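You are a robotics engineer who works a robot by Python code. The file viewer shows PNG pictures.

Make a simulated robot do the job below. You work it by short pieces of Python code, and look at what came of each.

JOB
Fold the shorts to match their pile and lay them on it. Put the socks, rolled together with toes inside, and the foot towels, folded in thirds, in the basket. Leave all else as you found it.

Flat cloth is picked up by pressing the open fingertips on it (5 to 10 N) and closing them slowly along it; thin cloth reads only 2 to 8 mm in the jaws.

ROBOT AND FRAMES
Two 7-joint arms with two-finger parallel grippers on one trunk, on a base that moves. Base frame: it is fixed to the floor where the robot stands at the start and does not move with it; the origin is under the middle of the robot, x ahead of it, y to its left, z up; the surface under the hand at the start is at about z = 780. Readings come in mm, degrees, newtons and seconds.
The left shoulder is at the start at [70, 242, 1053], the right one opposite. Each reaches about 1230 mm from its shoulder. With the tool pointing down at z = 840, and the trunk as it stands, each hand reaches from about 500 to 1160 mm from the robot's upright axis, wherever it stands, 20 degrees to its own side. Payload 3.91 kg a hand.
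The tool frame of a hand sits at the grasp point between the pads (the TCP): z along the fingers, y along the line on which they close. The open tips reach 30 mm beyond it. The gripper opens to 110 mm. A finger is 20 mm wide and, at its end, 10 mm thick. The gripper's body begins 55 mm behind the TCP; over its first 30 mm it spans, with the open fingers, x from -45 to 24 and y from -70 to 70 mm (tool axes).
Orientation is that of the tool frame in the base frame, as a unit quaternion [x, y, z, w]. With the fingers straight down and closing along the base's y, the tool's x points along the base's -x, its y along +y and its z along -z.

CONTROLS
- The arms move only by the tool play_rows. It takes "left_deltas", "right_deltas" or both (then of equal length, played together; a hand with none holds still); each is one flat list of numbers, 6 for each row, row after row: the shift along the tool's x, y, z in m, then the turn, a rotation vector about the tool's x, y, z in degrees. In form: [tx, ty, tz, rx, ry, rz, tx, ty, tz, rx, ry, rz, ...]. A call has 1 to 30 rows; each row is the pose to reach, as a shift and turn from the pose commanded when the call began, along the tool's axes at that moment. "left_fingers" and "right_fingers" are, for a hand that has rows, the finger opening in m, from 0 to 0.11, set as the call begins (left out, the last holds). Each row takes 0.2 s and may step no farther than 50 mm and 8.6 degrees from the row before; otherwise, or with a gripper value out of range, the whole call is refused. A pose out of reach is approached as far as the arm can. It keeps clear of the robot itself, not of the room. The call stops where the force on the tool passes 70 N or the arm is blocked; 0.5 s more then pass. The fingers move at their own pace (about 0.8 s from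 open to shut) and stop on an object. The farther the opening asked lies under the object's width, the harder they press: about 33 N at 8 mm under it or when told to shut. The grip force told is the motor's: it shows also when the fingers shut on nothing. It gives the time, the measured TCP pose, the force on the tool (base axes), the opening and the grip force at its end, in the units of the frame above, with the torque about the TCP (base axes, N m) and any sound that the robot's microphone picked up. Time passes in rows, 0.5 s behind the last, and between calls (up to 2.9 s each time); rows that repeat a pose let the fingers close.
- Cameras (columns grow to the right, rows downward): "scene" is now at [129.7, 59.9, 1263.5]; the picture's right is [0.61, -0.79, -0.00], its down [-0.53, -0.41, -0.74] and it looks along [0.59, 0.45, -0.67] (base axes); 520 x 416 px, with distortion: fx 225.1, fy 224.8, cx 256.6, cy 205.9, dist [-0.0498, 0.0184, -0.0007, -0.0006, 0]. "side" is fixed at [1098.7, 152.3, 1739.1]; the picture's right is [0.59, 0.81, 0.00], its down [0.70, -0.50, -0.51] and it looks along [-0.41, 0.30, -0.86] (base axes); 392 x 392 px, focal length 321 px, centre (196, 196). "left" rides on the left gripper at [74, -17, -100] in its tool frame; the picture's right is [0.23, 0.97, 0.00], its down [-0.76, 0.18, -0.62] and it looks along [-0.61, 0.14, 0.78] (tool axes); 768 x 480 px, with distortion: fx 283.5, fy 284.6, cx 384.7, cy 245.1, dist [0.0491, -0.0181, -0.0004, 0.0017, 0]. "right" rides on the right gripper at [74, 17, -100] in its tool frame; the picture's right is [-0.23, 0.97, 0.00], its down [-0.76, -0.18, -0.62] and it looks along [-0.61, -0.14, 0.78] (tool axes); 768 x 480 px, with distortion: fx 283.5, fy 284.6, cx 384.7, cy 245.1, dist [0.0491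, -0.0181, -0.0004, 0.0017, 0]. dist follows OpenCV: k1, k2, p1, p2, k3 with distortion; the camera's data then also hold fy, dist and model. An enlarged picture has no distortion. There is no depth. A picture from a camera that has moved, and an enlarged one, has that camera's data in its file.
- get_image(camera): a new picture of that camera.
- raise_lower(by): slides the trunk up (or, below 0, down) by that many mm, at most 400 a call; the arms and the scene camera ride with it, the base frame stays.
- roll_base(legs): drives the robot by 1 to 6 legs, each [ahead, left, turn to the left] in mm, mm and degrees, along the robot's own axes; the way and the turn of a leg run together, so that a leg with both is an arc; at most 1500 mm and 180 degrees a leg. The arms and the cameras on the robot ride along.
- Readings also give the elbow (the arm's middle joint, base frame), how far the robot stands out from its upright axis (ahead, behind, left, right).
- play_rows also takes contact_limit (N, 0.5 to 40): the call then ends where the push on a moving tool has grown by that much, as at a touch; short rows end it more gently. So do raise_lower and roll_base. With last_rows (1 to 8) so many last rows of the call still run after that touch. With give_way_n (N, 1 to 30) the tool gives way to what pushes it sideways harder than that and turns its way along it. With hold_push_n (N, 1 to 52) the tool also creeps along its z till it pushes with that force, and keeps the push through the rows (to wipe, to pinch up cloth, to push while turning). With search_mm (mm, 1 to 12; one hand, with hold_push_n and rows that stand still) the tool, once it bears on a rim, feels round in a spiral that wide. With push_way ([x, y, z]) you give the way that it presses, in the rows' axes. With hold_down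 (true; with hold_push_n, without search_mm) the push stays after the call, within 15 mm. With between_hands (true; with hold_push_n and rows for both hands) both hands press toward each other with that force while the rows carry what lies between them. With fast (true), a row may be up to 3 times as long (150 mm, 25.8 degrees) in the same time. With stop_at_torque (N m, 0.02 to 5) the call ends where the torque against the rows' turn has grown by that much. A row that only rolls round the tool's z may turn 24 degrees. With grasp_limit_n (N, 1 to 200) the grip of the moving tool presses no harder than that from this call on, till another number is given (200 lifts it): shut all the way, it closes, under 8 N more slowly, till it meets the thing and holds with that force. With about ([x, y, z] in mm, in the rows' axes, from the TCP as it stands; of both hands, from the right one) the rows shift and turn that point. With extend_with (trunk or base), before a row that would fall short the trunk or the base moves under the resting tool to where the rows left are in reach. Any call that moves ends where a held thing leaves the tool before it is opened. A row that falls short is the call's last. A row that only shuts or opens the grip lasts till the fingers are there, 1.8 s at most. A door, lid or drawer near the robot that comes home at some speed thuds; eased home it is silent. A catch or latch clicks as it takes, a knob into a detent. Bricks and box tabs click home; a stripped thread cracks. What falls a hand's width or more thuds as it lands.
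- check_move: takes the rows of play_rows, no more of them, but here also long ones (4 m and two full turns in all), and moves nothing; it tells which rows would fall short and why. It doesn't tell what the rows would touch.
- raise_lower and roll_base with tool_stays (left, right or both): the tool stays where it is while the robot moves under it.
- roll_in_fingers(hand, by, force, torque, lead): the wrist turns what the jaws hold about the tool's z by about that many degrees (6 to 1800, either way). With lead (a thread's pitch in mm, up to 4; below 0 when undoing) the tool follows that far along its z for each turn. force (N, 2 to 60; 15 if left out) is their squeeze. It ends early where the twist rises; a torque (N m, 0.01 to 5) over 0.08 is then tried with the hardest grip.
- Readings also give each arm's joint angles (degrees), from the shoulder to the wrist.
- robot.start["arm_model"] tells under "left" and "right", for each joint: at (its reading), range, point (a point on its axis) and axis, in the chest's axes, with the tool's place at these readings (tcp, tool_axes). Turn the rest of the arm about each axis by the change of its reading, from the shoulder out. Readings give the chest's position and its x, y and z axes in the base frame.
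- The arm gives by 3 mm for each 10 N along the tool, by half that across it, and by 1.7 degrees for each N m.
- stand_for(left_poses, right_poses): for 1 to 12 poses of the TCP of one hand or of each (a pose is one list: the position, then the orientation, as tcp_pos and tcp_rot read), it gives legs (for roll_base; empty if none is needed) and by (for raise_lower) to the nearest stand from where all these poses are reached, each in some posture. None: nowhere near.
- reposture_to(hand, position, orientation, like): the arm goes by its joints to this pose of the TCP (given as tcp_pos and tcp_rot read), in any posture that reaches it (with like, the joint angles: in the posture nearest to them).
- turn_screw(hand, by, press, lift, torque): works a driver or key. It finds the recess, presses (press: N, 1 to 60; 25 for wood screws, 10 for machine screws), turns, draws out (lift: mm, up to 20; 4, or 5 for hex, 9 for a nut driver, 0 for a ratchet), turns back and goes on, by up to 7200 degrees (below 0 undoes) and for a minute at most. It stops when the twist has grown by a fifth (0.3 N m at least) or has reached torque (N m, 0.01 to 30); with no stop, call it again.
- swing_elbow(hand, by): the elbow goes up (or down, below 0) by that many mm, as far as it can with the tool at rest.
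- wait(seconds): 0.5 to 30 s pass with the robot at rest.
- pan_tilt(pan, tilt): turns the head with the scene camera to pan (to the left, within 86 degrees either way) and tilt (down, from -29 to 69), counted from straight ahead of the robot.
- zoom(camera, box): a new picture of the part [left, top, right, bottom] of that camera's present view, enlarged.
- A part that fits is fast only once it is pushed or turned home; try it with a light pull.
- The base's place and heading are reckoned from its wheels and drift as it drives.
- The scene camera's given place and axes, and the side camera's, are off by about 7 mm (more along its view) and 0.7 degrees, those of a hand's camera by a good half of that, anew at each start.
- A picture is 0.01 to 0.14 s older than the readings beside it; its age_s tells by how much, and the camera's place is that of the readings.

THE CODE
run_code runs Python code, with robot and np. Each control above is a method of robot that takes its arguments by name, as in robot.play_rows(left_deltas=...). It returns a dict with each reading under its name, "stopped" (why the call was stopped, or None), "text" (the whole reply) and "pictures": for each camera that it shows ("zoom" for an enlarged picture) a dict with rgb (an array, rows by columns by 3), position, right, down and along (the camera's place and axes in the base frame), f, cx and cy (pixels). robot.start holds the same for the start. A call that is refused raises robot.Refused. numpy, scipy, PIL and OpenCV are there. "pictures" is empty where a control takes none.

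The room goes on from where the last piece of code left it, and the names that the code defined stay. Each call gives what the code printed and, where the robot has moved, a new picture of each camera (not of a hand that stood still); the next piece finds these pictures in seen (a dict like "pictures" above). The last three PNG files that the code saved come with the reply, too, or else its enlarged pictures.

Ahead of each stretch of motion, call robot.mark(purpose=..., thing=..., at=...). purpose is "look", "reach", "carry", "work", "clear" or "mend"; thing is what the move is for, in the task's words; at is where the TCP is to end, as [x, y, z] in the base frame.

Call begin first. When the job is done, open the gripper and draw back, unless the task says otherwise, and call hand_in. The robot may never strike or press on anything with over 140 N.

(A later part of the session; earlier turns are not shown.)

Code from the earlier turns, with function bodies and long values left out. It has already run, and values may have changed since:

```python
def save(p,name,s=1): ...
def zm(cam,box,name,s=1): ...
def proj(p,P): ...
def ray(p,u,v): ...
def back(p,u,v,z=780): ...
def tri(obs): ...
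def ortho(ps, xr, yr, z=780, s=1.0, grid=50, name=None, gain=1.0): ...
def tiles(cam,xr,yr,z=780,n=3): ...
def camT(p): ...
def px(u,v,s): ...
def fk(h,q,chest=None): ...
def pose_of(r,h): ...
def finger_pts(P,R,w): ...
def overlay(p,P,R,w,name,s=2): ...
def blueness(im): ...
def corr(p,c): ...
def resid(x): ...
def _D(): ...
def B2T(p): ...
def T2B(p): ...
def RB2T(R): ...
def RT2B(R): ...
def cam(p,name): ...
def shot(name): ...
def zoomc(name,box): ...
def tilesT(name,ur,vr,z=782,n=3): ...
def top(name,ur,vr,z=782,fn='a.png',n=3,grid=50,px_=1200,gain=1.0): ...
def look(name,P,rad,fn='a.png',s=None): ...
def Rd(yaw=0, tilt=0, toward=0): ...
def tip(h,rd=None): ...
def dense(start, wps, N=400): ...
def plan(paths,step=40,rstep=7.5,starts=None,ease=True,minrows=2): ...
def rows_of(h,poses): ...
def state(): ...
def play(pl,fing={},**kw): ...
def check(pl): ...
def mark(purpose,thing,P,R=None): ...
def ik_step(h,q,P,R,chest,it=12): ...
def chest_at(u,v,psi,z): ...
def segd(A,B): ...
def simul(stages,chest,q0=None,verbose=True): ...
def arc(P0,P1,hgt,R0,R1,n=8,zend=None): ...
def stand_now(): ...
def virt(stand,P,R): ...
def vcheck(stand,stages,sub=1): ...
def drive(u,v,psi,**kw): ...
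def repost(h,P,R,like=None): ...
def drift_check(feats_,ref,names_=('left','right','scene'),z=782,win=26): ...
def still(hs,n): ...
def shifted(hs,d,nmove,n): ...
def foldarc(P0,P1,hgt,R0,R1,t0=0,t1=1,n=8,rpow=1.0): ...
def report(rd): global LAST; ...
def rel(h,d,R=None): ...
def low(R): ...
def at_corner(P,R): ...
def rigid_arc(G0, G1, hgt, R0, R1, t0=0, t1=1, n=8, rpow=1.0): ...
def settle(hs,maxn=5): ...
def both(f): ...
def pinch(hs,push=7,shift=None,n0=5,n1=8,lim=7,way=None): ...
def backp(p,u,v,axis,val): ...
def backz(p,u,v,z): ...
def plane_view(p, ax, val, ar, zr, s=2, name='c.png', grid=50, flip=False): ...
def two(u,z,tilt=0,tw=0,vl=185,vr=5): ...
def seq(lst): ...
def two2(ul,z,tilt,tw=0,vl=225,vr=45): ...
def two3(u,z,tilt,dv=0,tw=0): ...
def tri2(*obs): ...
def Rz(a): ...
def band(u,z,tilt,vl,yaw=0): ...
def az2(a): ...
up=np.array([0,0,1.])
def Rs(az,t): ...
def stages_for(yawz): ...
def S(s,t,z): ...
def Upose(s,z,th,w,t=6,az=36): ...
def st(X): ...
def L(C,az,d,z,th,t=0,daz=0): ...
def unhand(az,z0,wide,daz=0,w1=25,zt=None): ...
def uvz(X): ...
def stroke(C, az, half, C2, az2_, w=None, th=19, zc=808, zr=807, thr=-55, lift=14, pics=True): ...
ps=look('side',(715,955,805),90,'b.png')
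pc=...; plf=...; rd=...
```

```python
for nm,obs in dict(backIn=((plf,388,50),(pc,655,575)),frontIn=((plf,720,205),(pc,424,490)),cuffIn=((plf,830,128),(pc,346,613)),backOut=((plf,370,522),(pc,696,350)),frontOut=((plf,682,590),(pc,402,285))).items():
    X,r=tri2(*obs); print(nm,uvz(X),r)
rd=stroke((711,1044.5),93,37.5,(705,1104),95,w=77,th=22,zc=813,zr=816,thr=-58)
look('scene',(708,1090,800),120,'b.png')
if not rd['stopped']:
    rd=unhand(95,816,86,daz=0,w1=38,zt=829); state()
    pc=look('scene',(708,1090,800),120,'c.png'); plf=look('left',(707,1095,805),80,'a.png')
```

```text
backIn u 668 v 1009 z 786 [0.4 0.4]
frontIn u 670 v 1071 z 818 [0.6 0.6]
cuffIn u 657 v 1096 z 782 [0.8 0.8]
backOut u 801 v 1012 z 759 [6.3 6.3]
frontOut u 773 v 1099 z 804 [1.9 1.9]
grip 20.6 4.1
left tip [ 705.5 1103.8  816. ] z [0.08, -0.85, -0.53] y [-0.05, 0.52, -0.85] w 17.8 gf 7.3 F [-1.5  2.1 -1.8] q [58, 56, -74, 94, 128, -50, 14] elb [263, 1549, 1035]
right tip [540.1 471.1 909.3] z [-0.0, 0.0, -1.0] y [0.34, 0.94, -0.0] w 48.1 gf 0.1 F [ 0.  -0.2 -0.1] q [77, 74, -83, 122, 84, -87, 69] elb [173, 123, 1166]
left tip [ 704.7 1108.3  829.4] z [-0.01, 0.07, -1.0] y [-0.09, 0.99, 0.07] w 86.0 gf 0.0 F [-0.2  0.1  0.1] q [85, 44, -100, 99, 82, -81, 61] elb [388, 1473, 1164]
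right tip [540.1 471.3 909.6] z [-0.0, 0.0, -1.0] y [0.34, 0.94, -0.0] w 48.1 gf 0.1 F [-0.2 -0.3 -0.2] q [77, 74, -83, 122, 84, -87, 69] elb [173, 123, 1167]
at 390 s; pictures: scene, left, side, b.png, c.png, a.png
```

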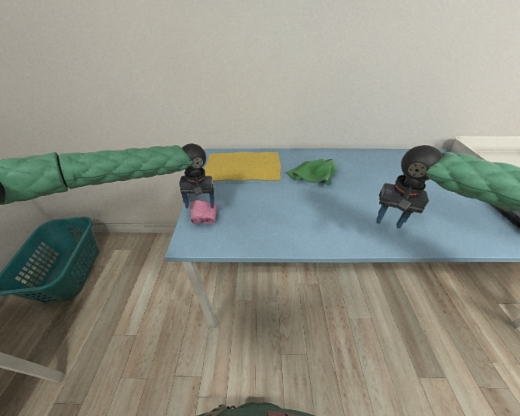

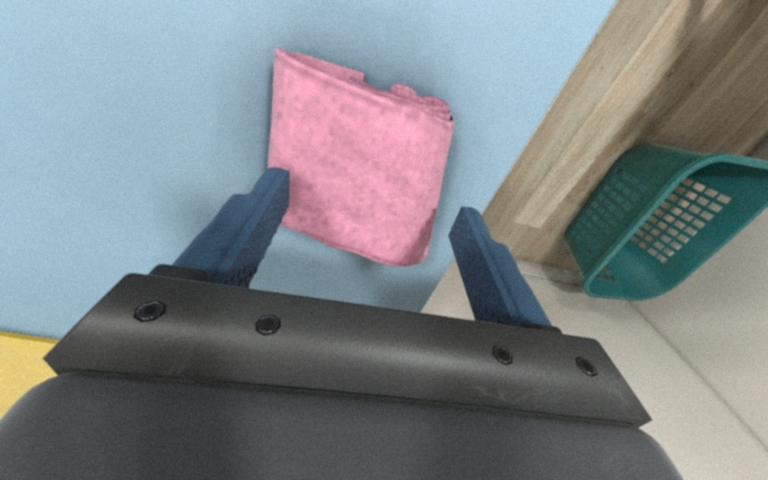

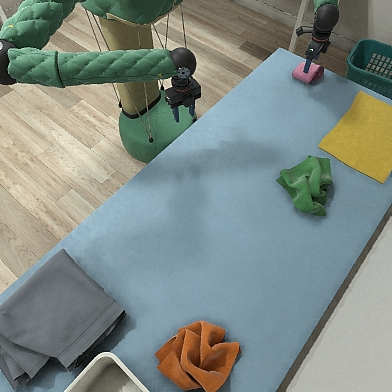

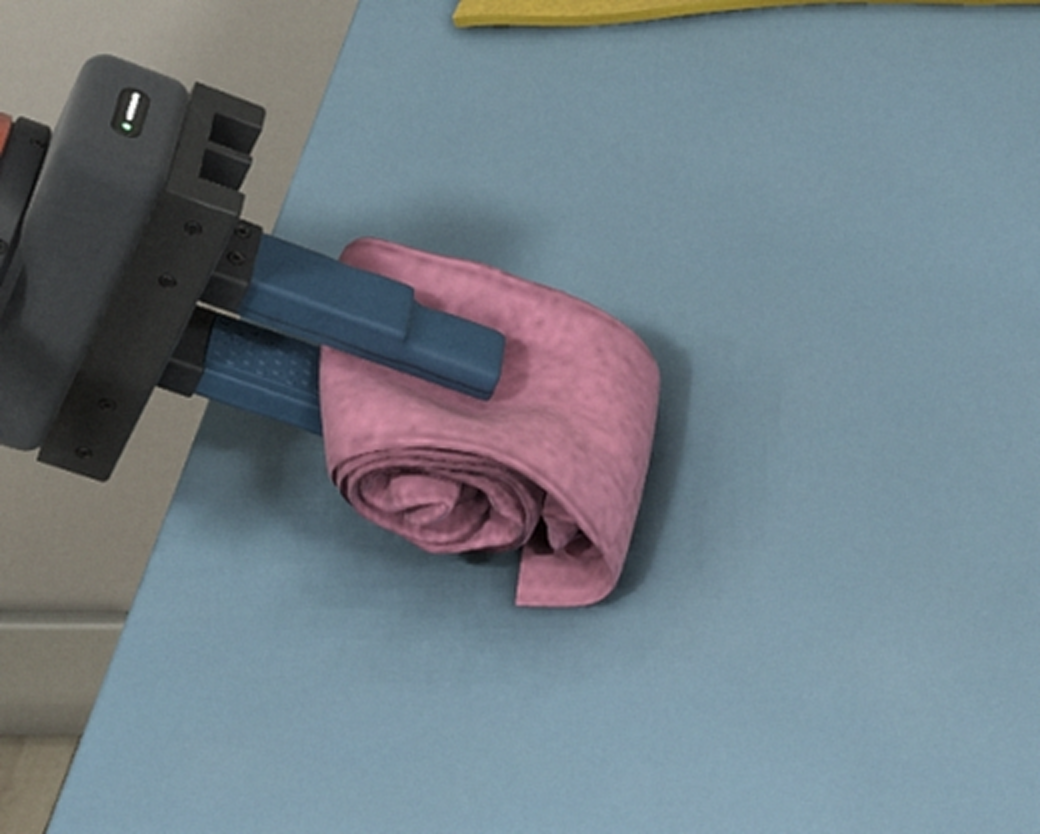

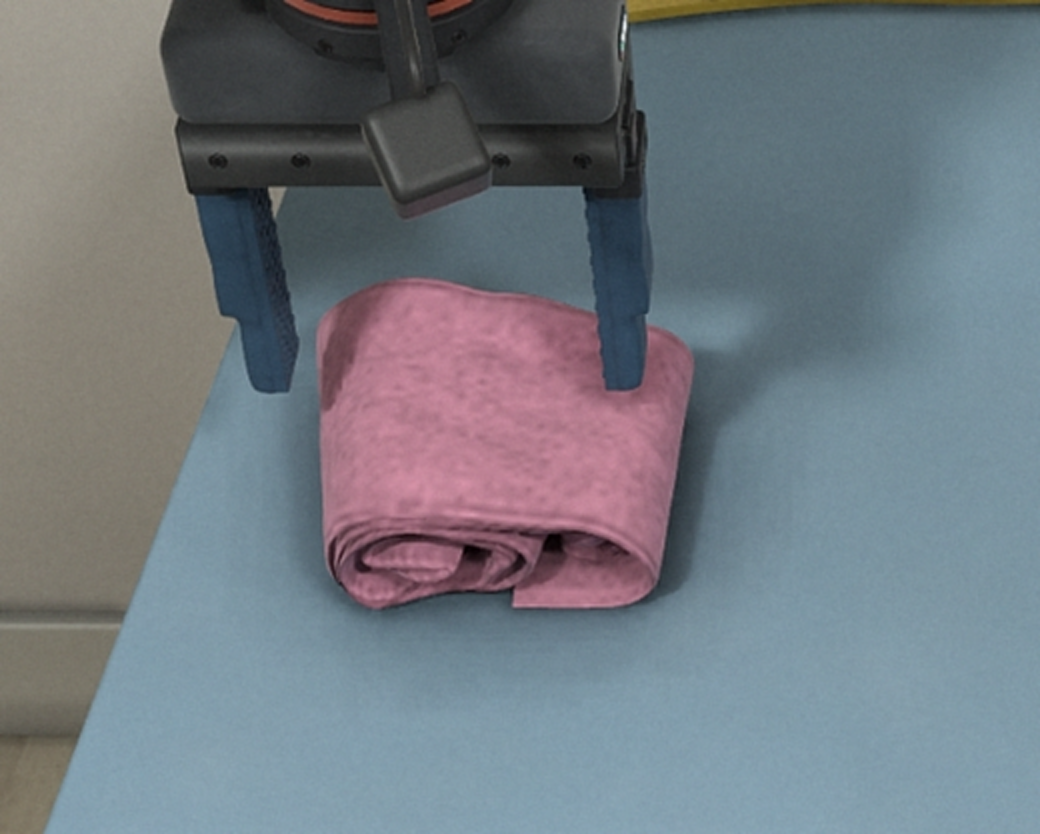

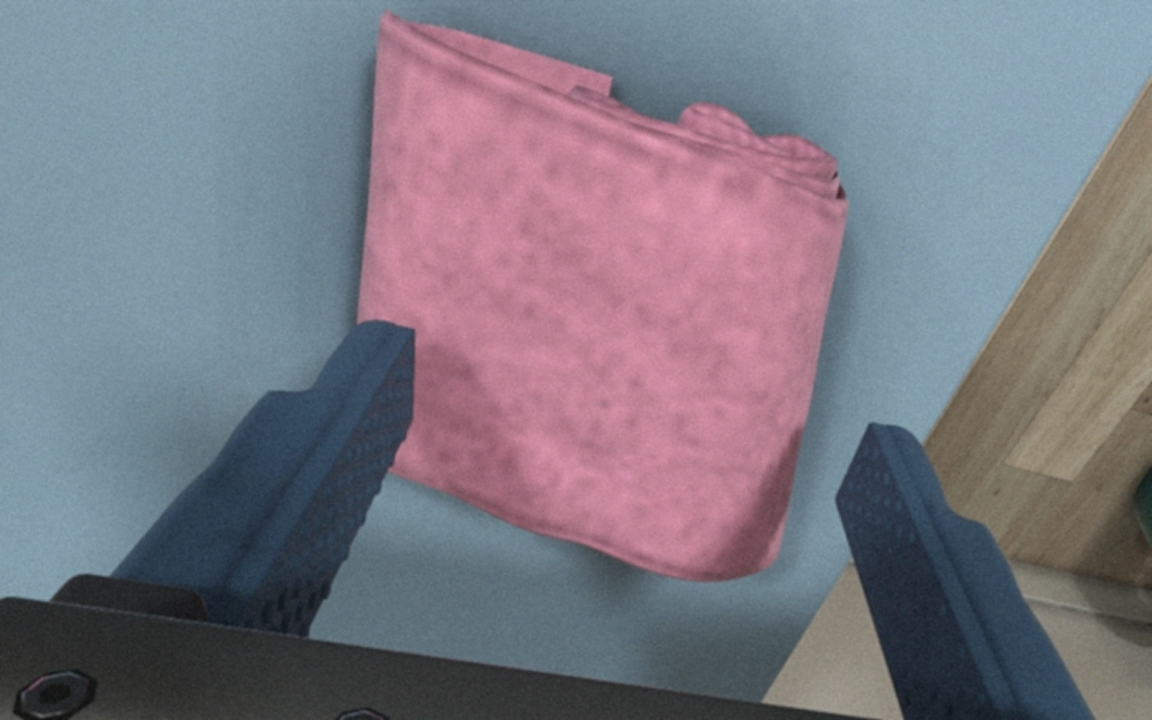

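```python
for nm,obs in dict(backIn=((plf,385,18),(pc,665,555)),frontIn=((plf,847,203),(pc,325,555)),cuffIn=((plf,612,77),(pc,512,607)),frontOut=((plf,780,550),(pc,318,330))).items():
    X,r=tri2(*obs); print(nm,uvz(X),r)
mark('look','foot towels',*tip('left'))
rd=robot.pan_tilt(pan=84,tilt=2); report(rd)
g=shot('scene'); save(g,'a.png',2)
```

```text
backIn u 659 v 1046 z 796 [2.9 2.9]
frontIn u 662 v 1141 z 795 [0.8 0.8]
cuffIn u 657 v 1089 z 779 [0.3 0.3]
frontOut u 748 v 1161 z 804 [1.2 1.2]
at 392 s; pictures: scene, side, a.png
```

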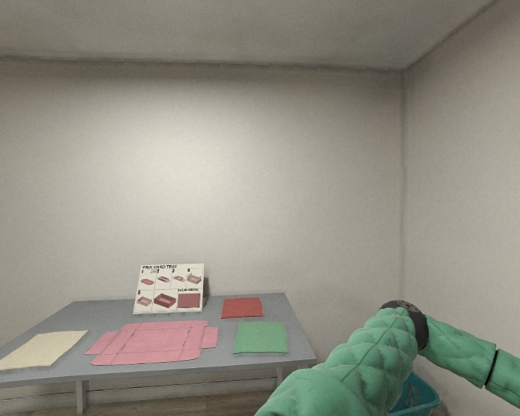

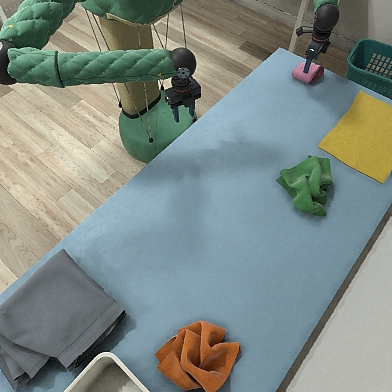

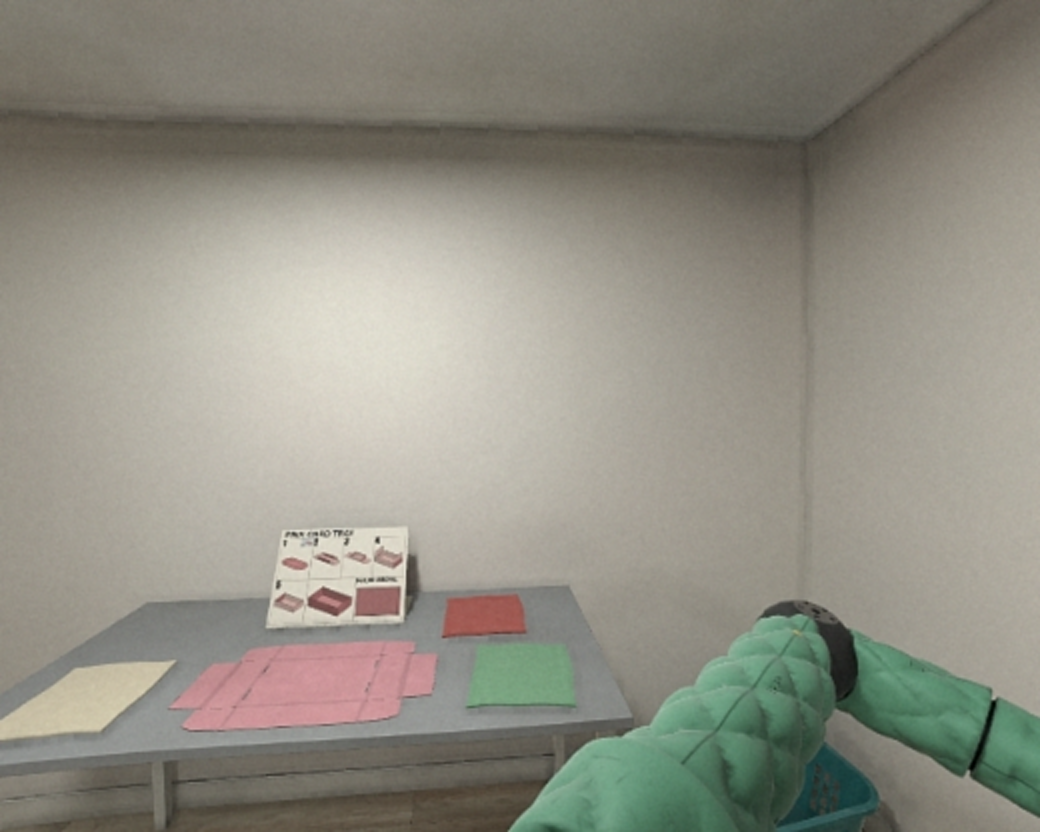

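```python
report(robot.pan_tilt(pan=0,tilt=42))
C=(703,1100); az=94
mark('reach','socks',*L(C,az,0,787,0))
rd=play(plan({'left':[L(C,az,1,815,1),L(C,az,0,786.5,0)]},step=14),{'left':106}); state()
P,R=tip('left'); tgt=L(C,az,16,793,0)[0]; n=20
rd=play({'left':[(P+(tgt-P)*np.array([1,1,0])*min(1,(i+1)/11)+(tgt-P)*up*np.clip((i-7)/10,0,1),R) for i in range(n)]},{'left':30},grasp_limit_n=7); state()
look('scene',(705,1110,810),120,'a.png')
look('left',(705,1112,815),80,'b.png')
```

```text
left tip [ 703.  1101.3  786. ] z [0.0, 0.01, -1.0] y [-0.07, 1.0, 0.01] w 105.9 gf 0.1 F [ 0.1  0.3 -0.1] q [81, 44, -99, 98, 81, -76, 59] elb [384, 1474, 1137]
right tip [540.1 470.7 909.2] z [-0.0, 0.0, -1.0] y [0.34, 0.94, -0.0] w 48.1 gf 0.0 F [-0.2 -0.  -0.2] q [77, 74, -83, 122, 84, -87, 69] elb [173, 123, 1167]
left tip [ 701.7 1115.8  792.9] z [0.0, 0.0, -1.0] y [-0.07, 1.0, 0.0] w 41.5 gf 1.7 F [-0.2  0.6  0.6] q [82, 46, -99, 99, 82, -76, 58] elb [376, 1484, 1143]
right tip [540.1 470.7 909.1] z [-0.0, 0.0, -1.0] y [0.34, 0.94, -0.0] w 48.1 gf 0.0 F [-0.  -0.2 -0.1] q [77, 74, -83, 122, 84, -87, 69] elb [173, 123, 1167]
at 401 s; pictures: scene, left, side, a.png, b.png
```

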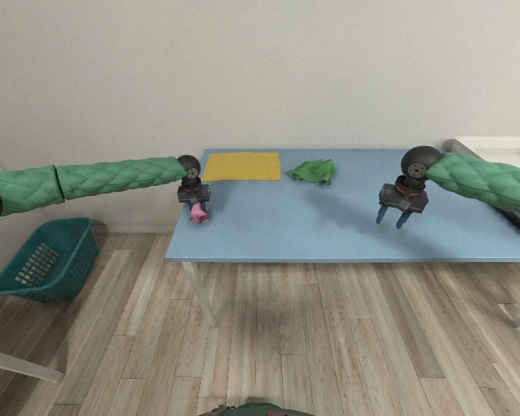

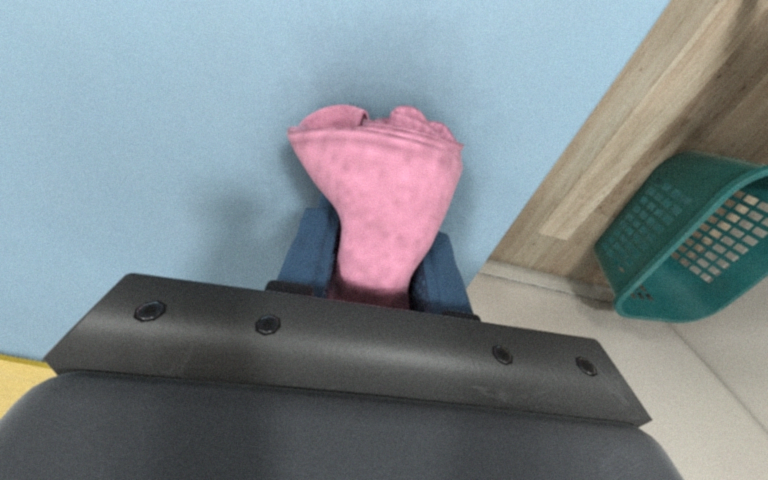

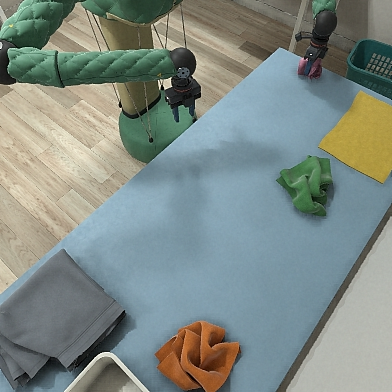

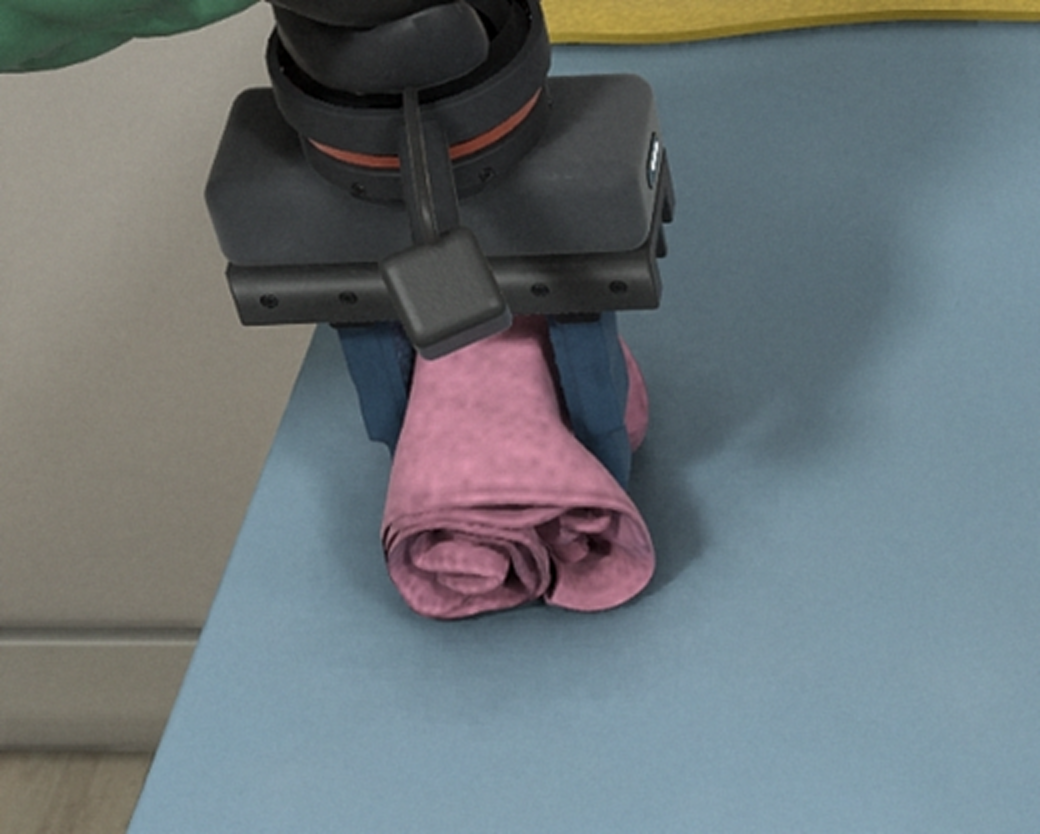

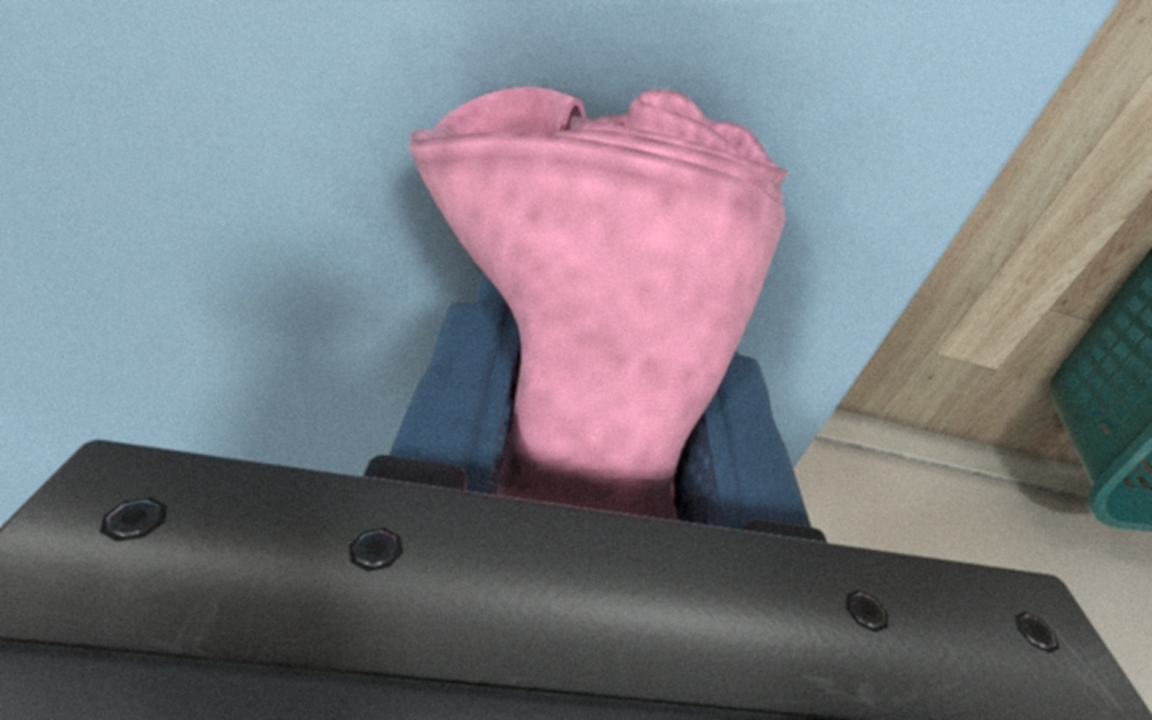

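```python
P,R=tip('left')
tgt=np.array([800,760,960.])
path=[(P+[0,-6,45],R),(np.array([730,1010,920.]),Rd(2)),(tgt,Rd(0))]
pl=plan({'left':path},step=35); print(len(pl['left'])); check(pl)
mark('carry','socks',tgt,Rd(0))
rd=play(pl); state()
look('scene',tgt+[0,0,15],120,'a.png')
look('side',tgt+[0,0,15],110,'b.png')
```

```text
14
check: every row is in reach
left tip [799.6 761.2 960.4] z [-0.0, 0.0, -1.0] y [-0.0, 1.0, 0.0] w 29.2 gf 2.7 F [ 0.2  0.5 -0.7] q [91, 11, -93, 73, 91, -87, 62] elb [520, 1187, 1210]
right tip [540.1 471.1 909.6] z [0.0, 0.0, -1.0] y [0.34, 0.94, 0.0] w 48.1 gf 0.0 F [-0.1  0.1 -0.3] q [77, 74, -83, 122, 83, -87, 69] elb [174, 123, 1167]
at 405 s; pictures: scene, left, side, a.png, b.png
```

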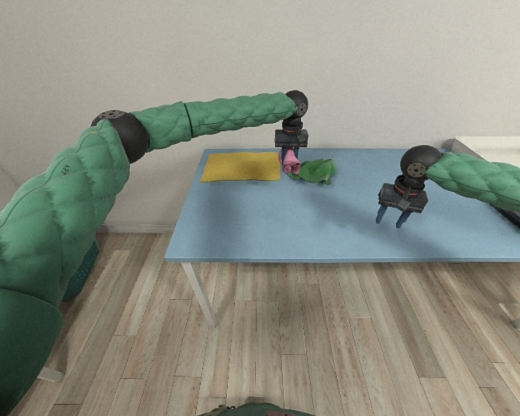

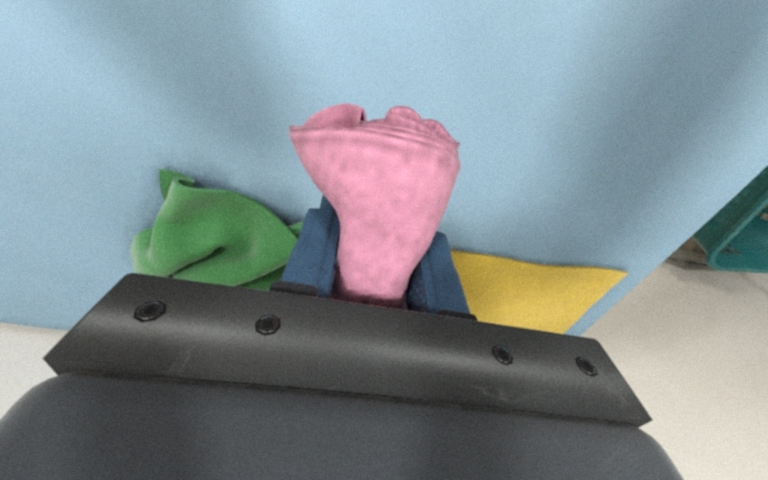

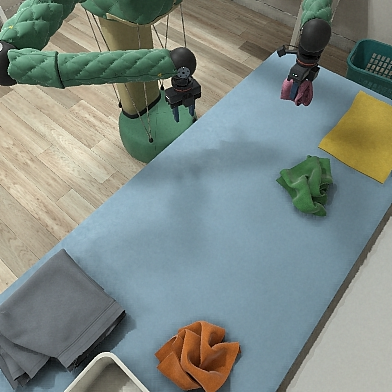

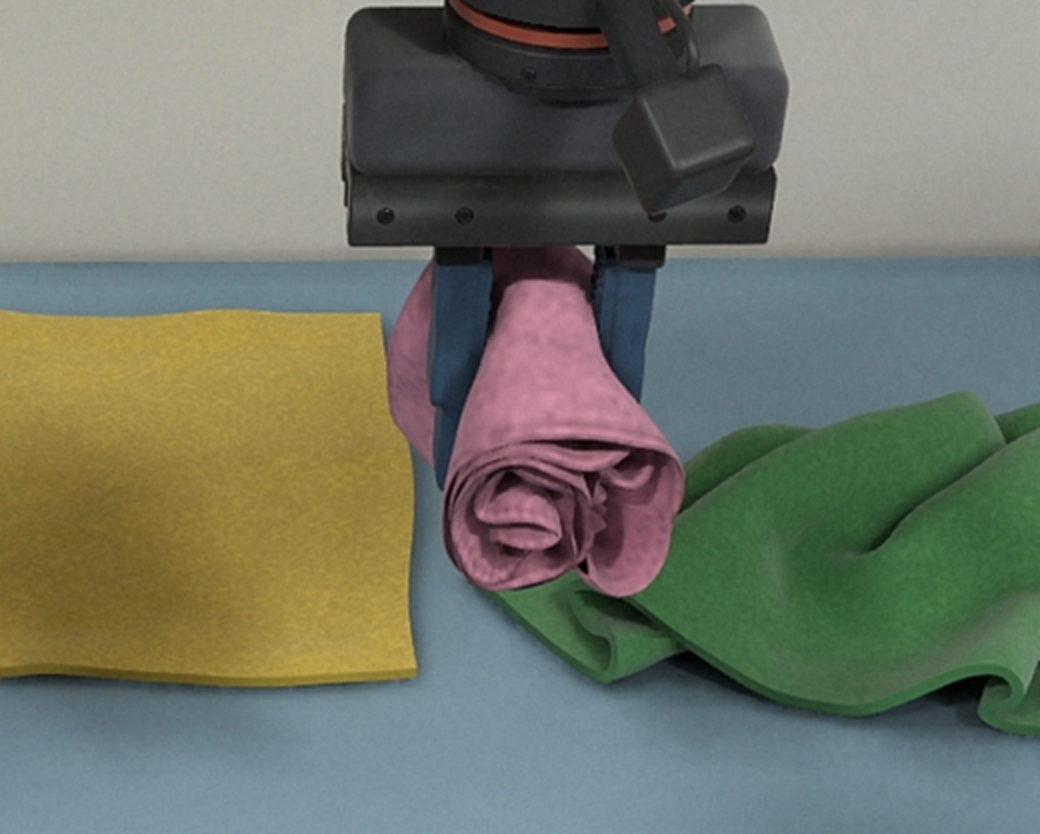

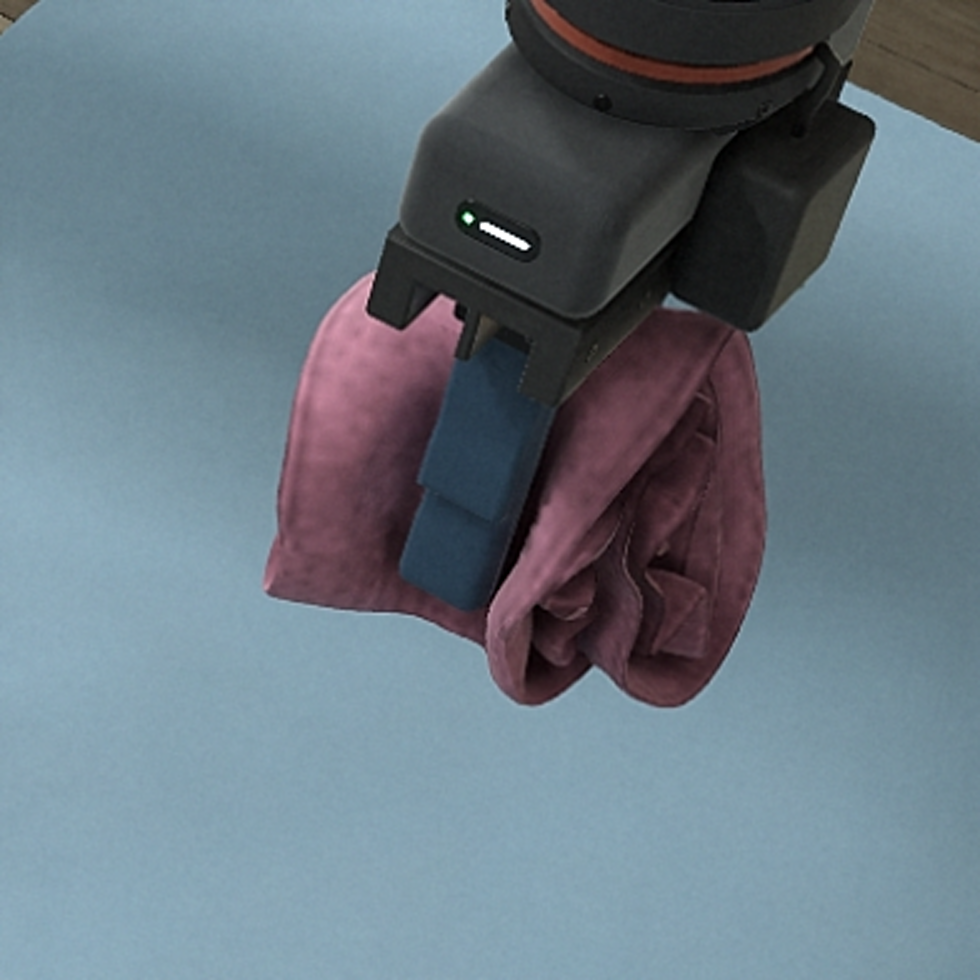

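```python
print(np.round(stand_now(),1))
mark('carry','socks',np.array([985,-285,960.]),Rd(0))
rd=drive(100,-175,0); state()
top('left',(800,1260),(-700,-150),z=857,fn='a.png')
top('scene',(800,1260),(-720,-150),z=857,fn='b.png')
top('side',(800,1260),(-500,50),z=857,fn='c.png')
```

```text
[ -84.8  872.3    0.7 1203.7]
stand [  83.6 -204.7   -0.1 1203.6]
left tip [ 967.6 -327.   960.5] z [-0.0, 0.0, -1.0] y [0.01, 1.0, 0.0] w 29.2 gf 2.5 F [ 0.   0.  -0.4] q [91, 11, -93, 73, 91, -87, 62] elb [693, 104, 1210]
right tip [ 703.8 -613.2  909.1] z [-0.0, 0.0, -1.0] y [0.36, 0.93, 0.0] w 48.1 gf 0.0 F [-0.2  0.3 -0.1] q [77, 74, -83, 122, 83, -87, 69] elb [334, -955, 1167]
a.png scale 2.174
b.png scale 2.105
c.png scale 2.174
at 434 s; pictures: scene, right, left, side, a.png, b.png, c.png
```

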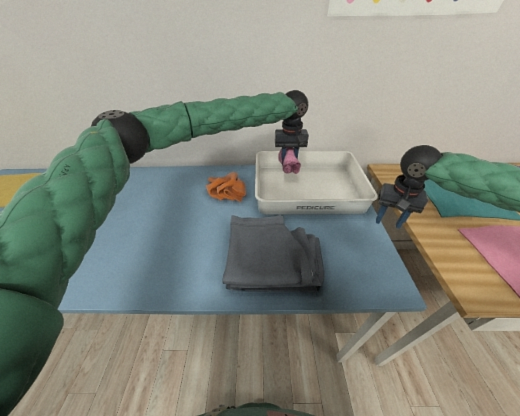

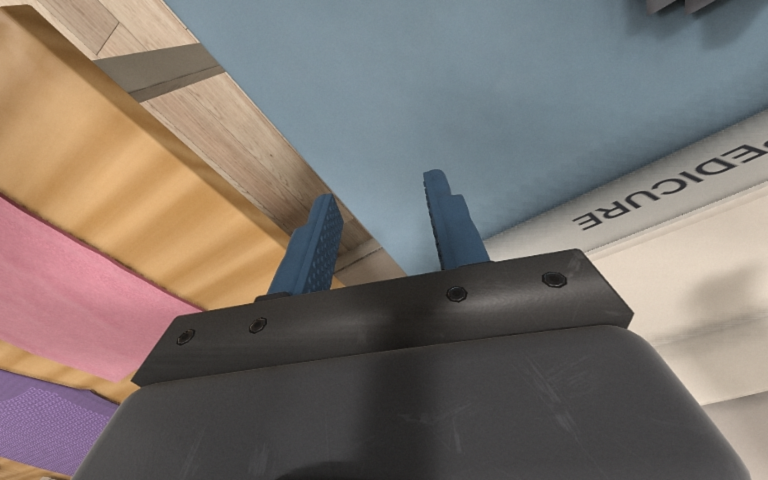

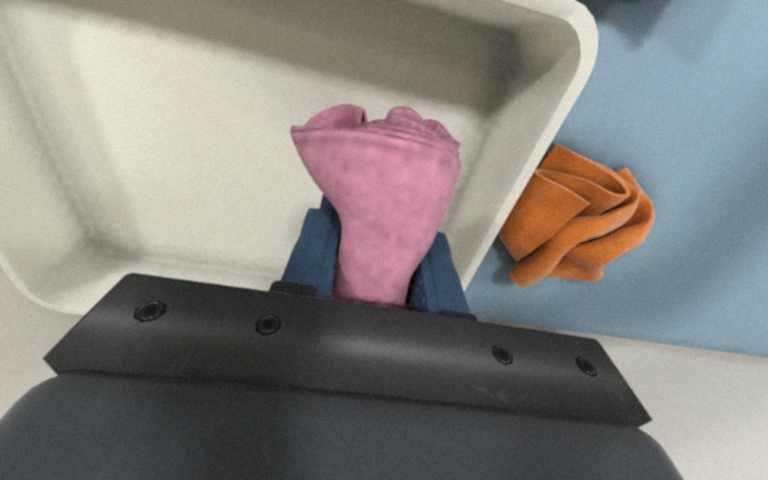

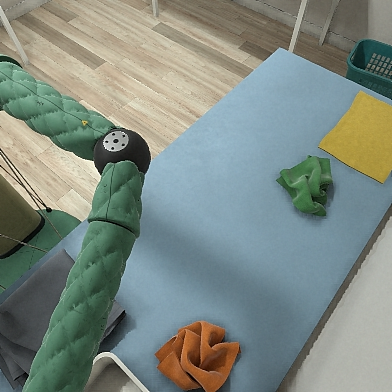

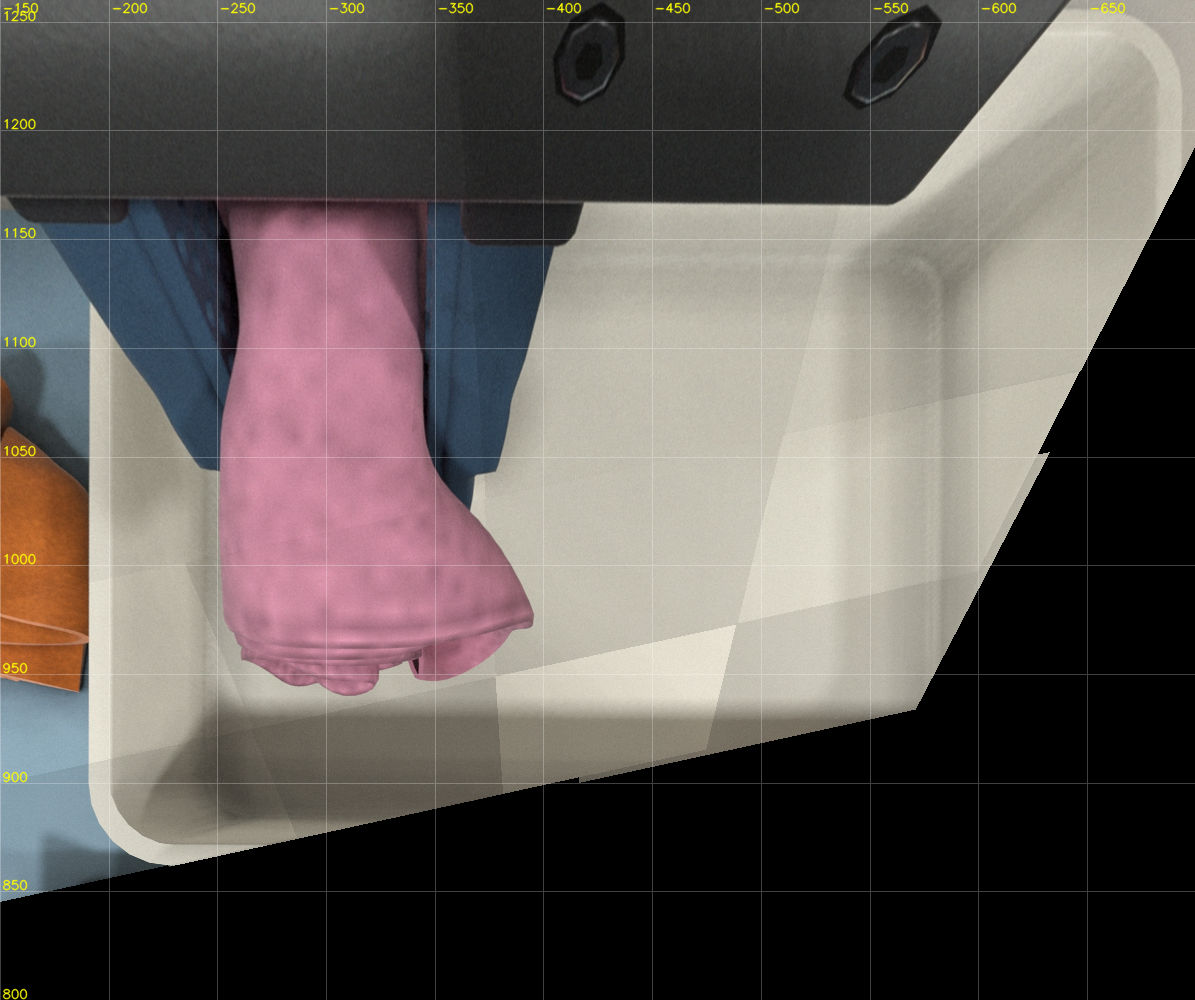

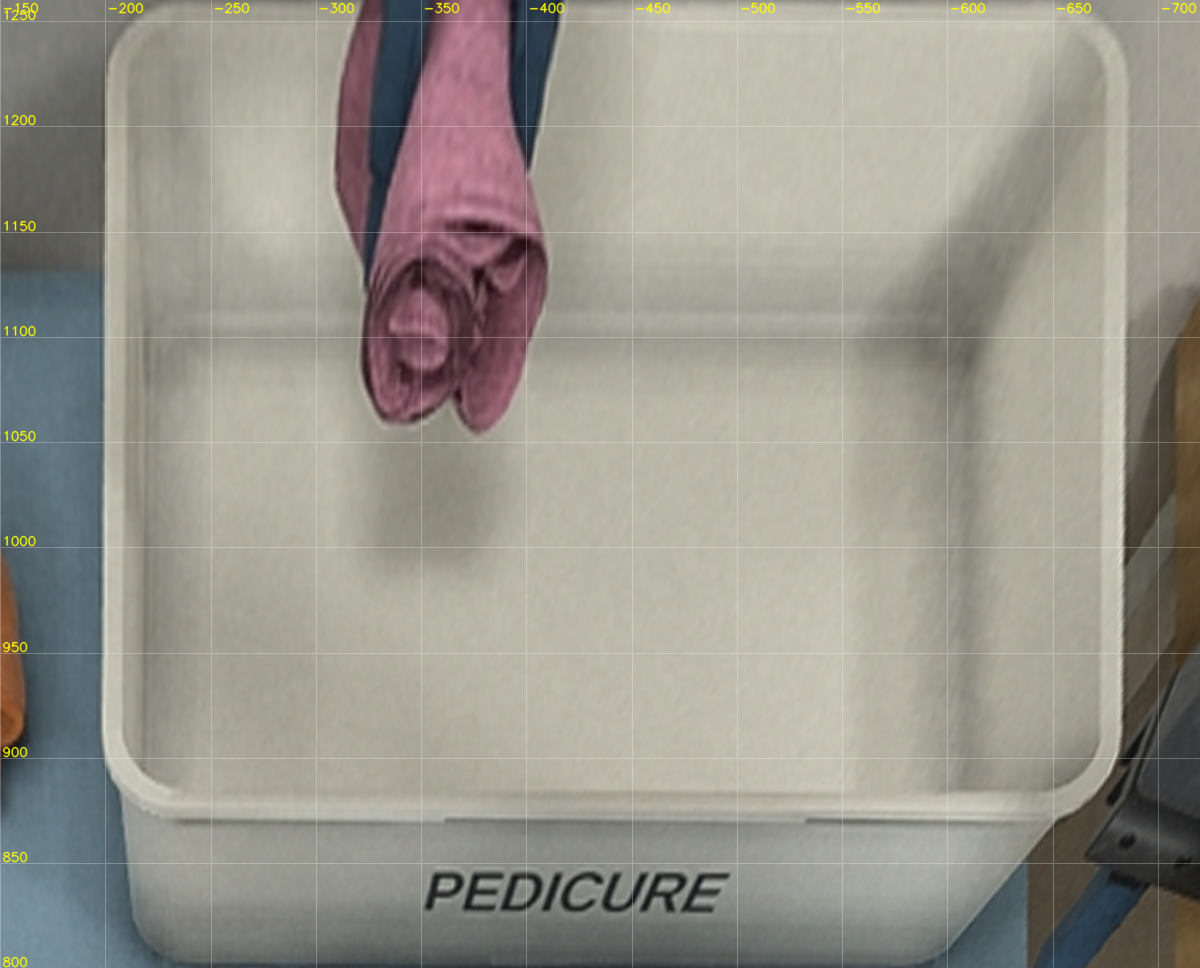

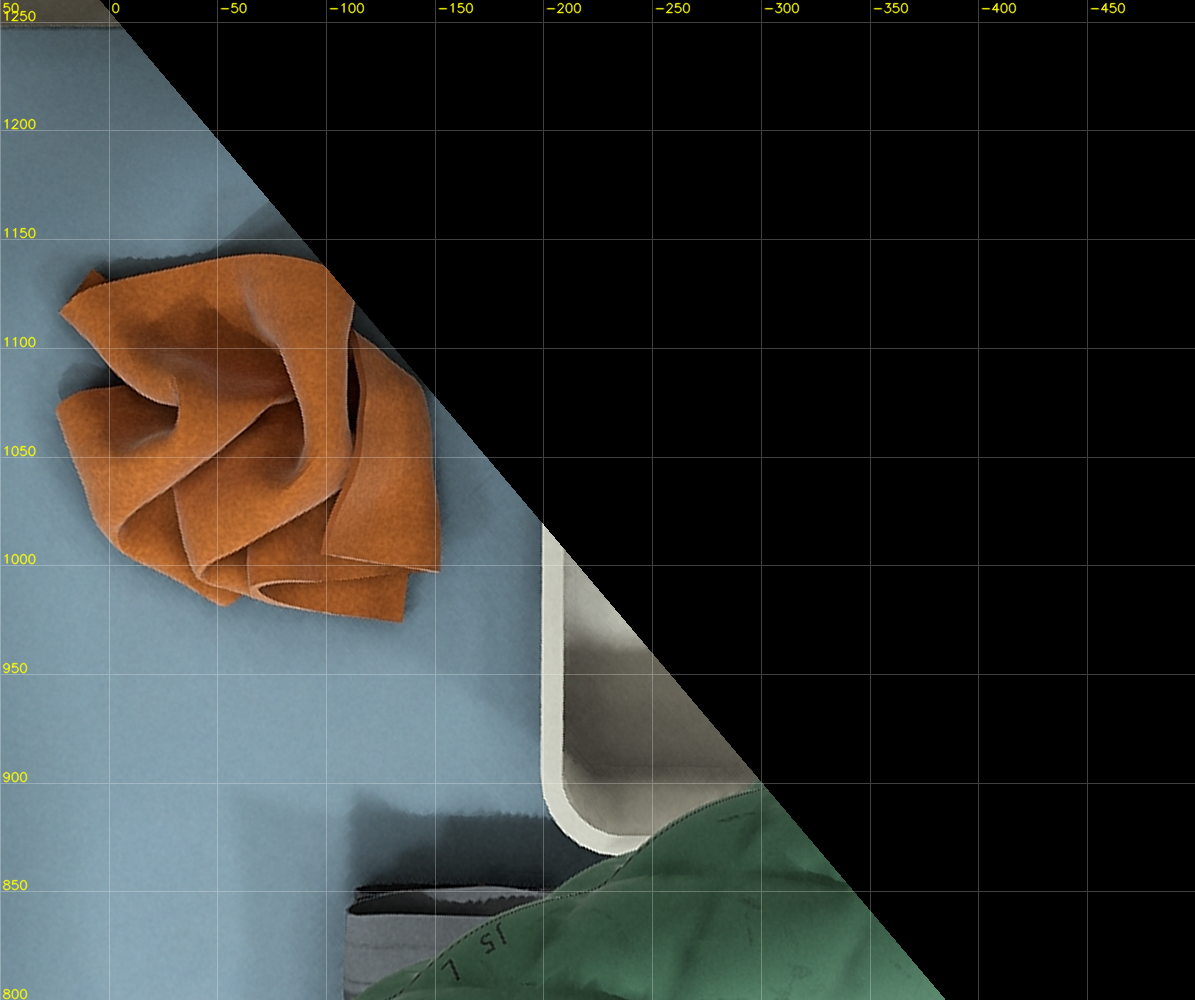

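```python
top('left',(800,1300),(-700,-150),z=785,fn='a.png')
top('scene',(480,1300),(-720,100),z=783,fn='b.png')
ps=look('side',(1000,-100,810),140,'c.png')
```

```text
a.png scale 2.0
b.png scale 1.22
at 434 s; pictures: a.png, b.png, c.png
```

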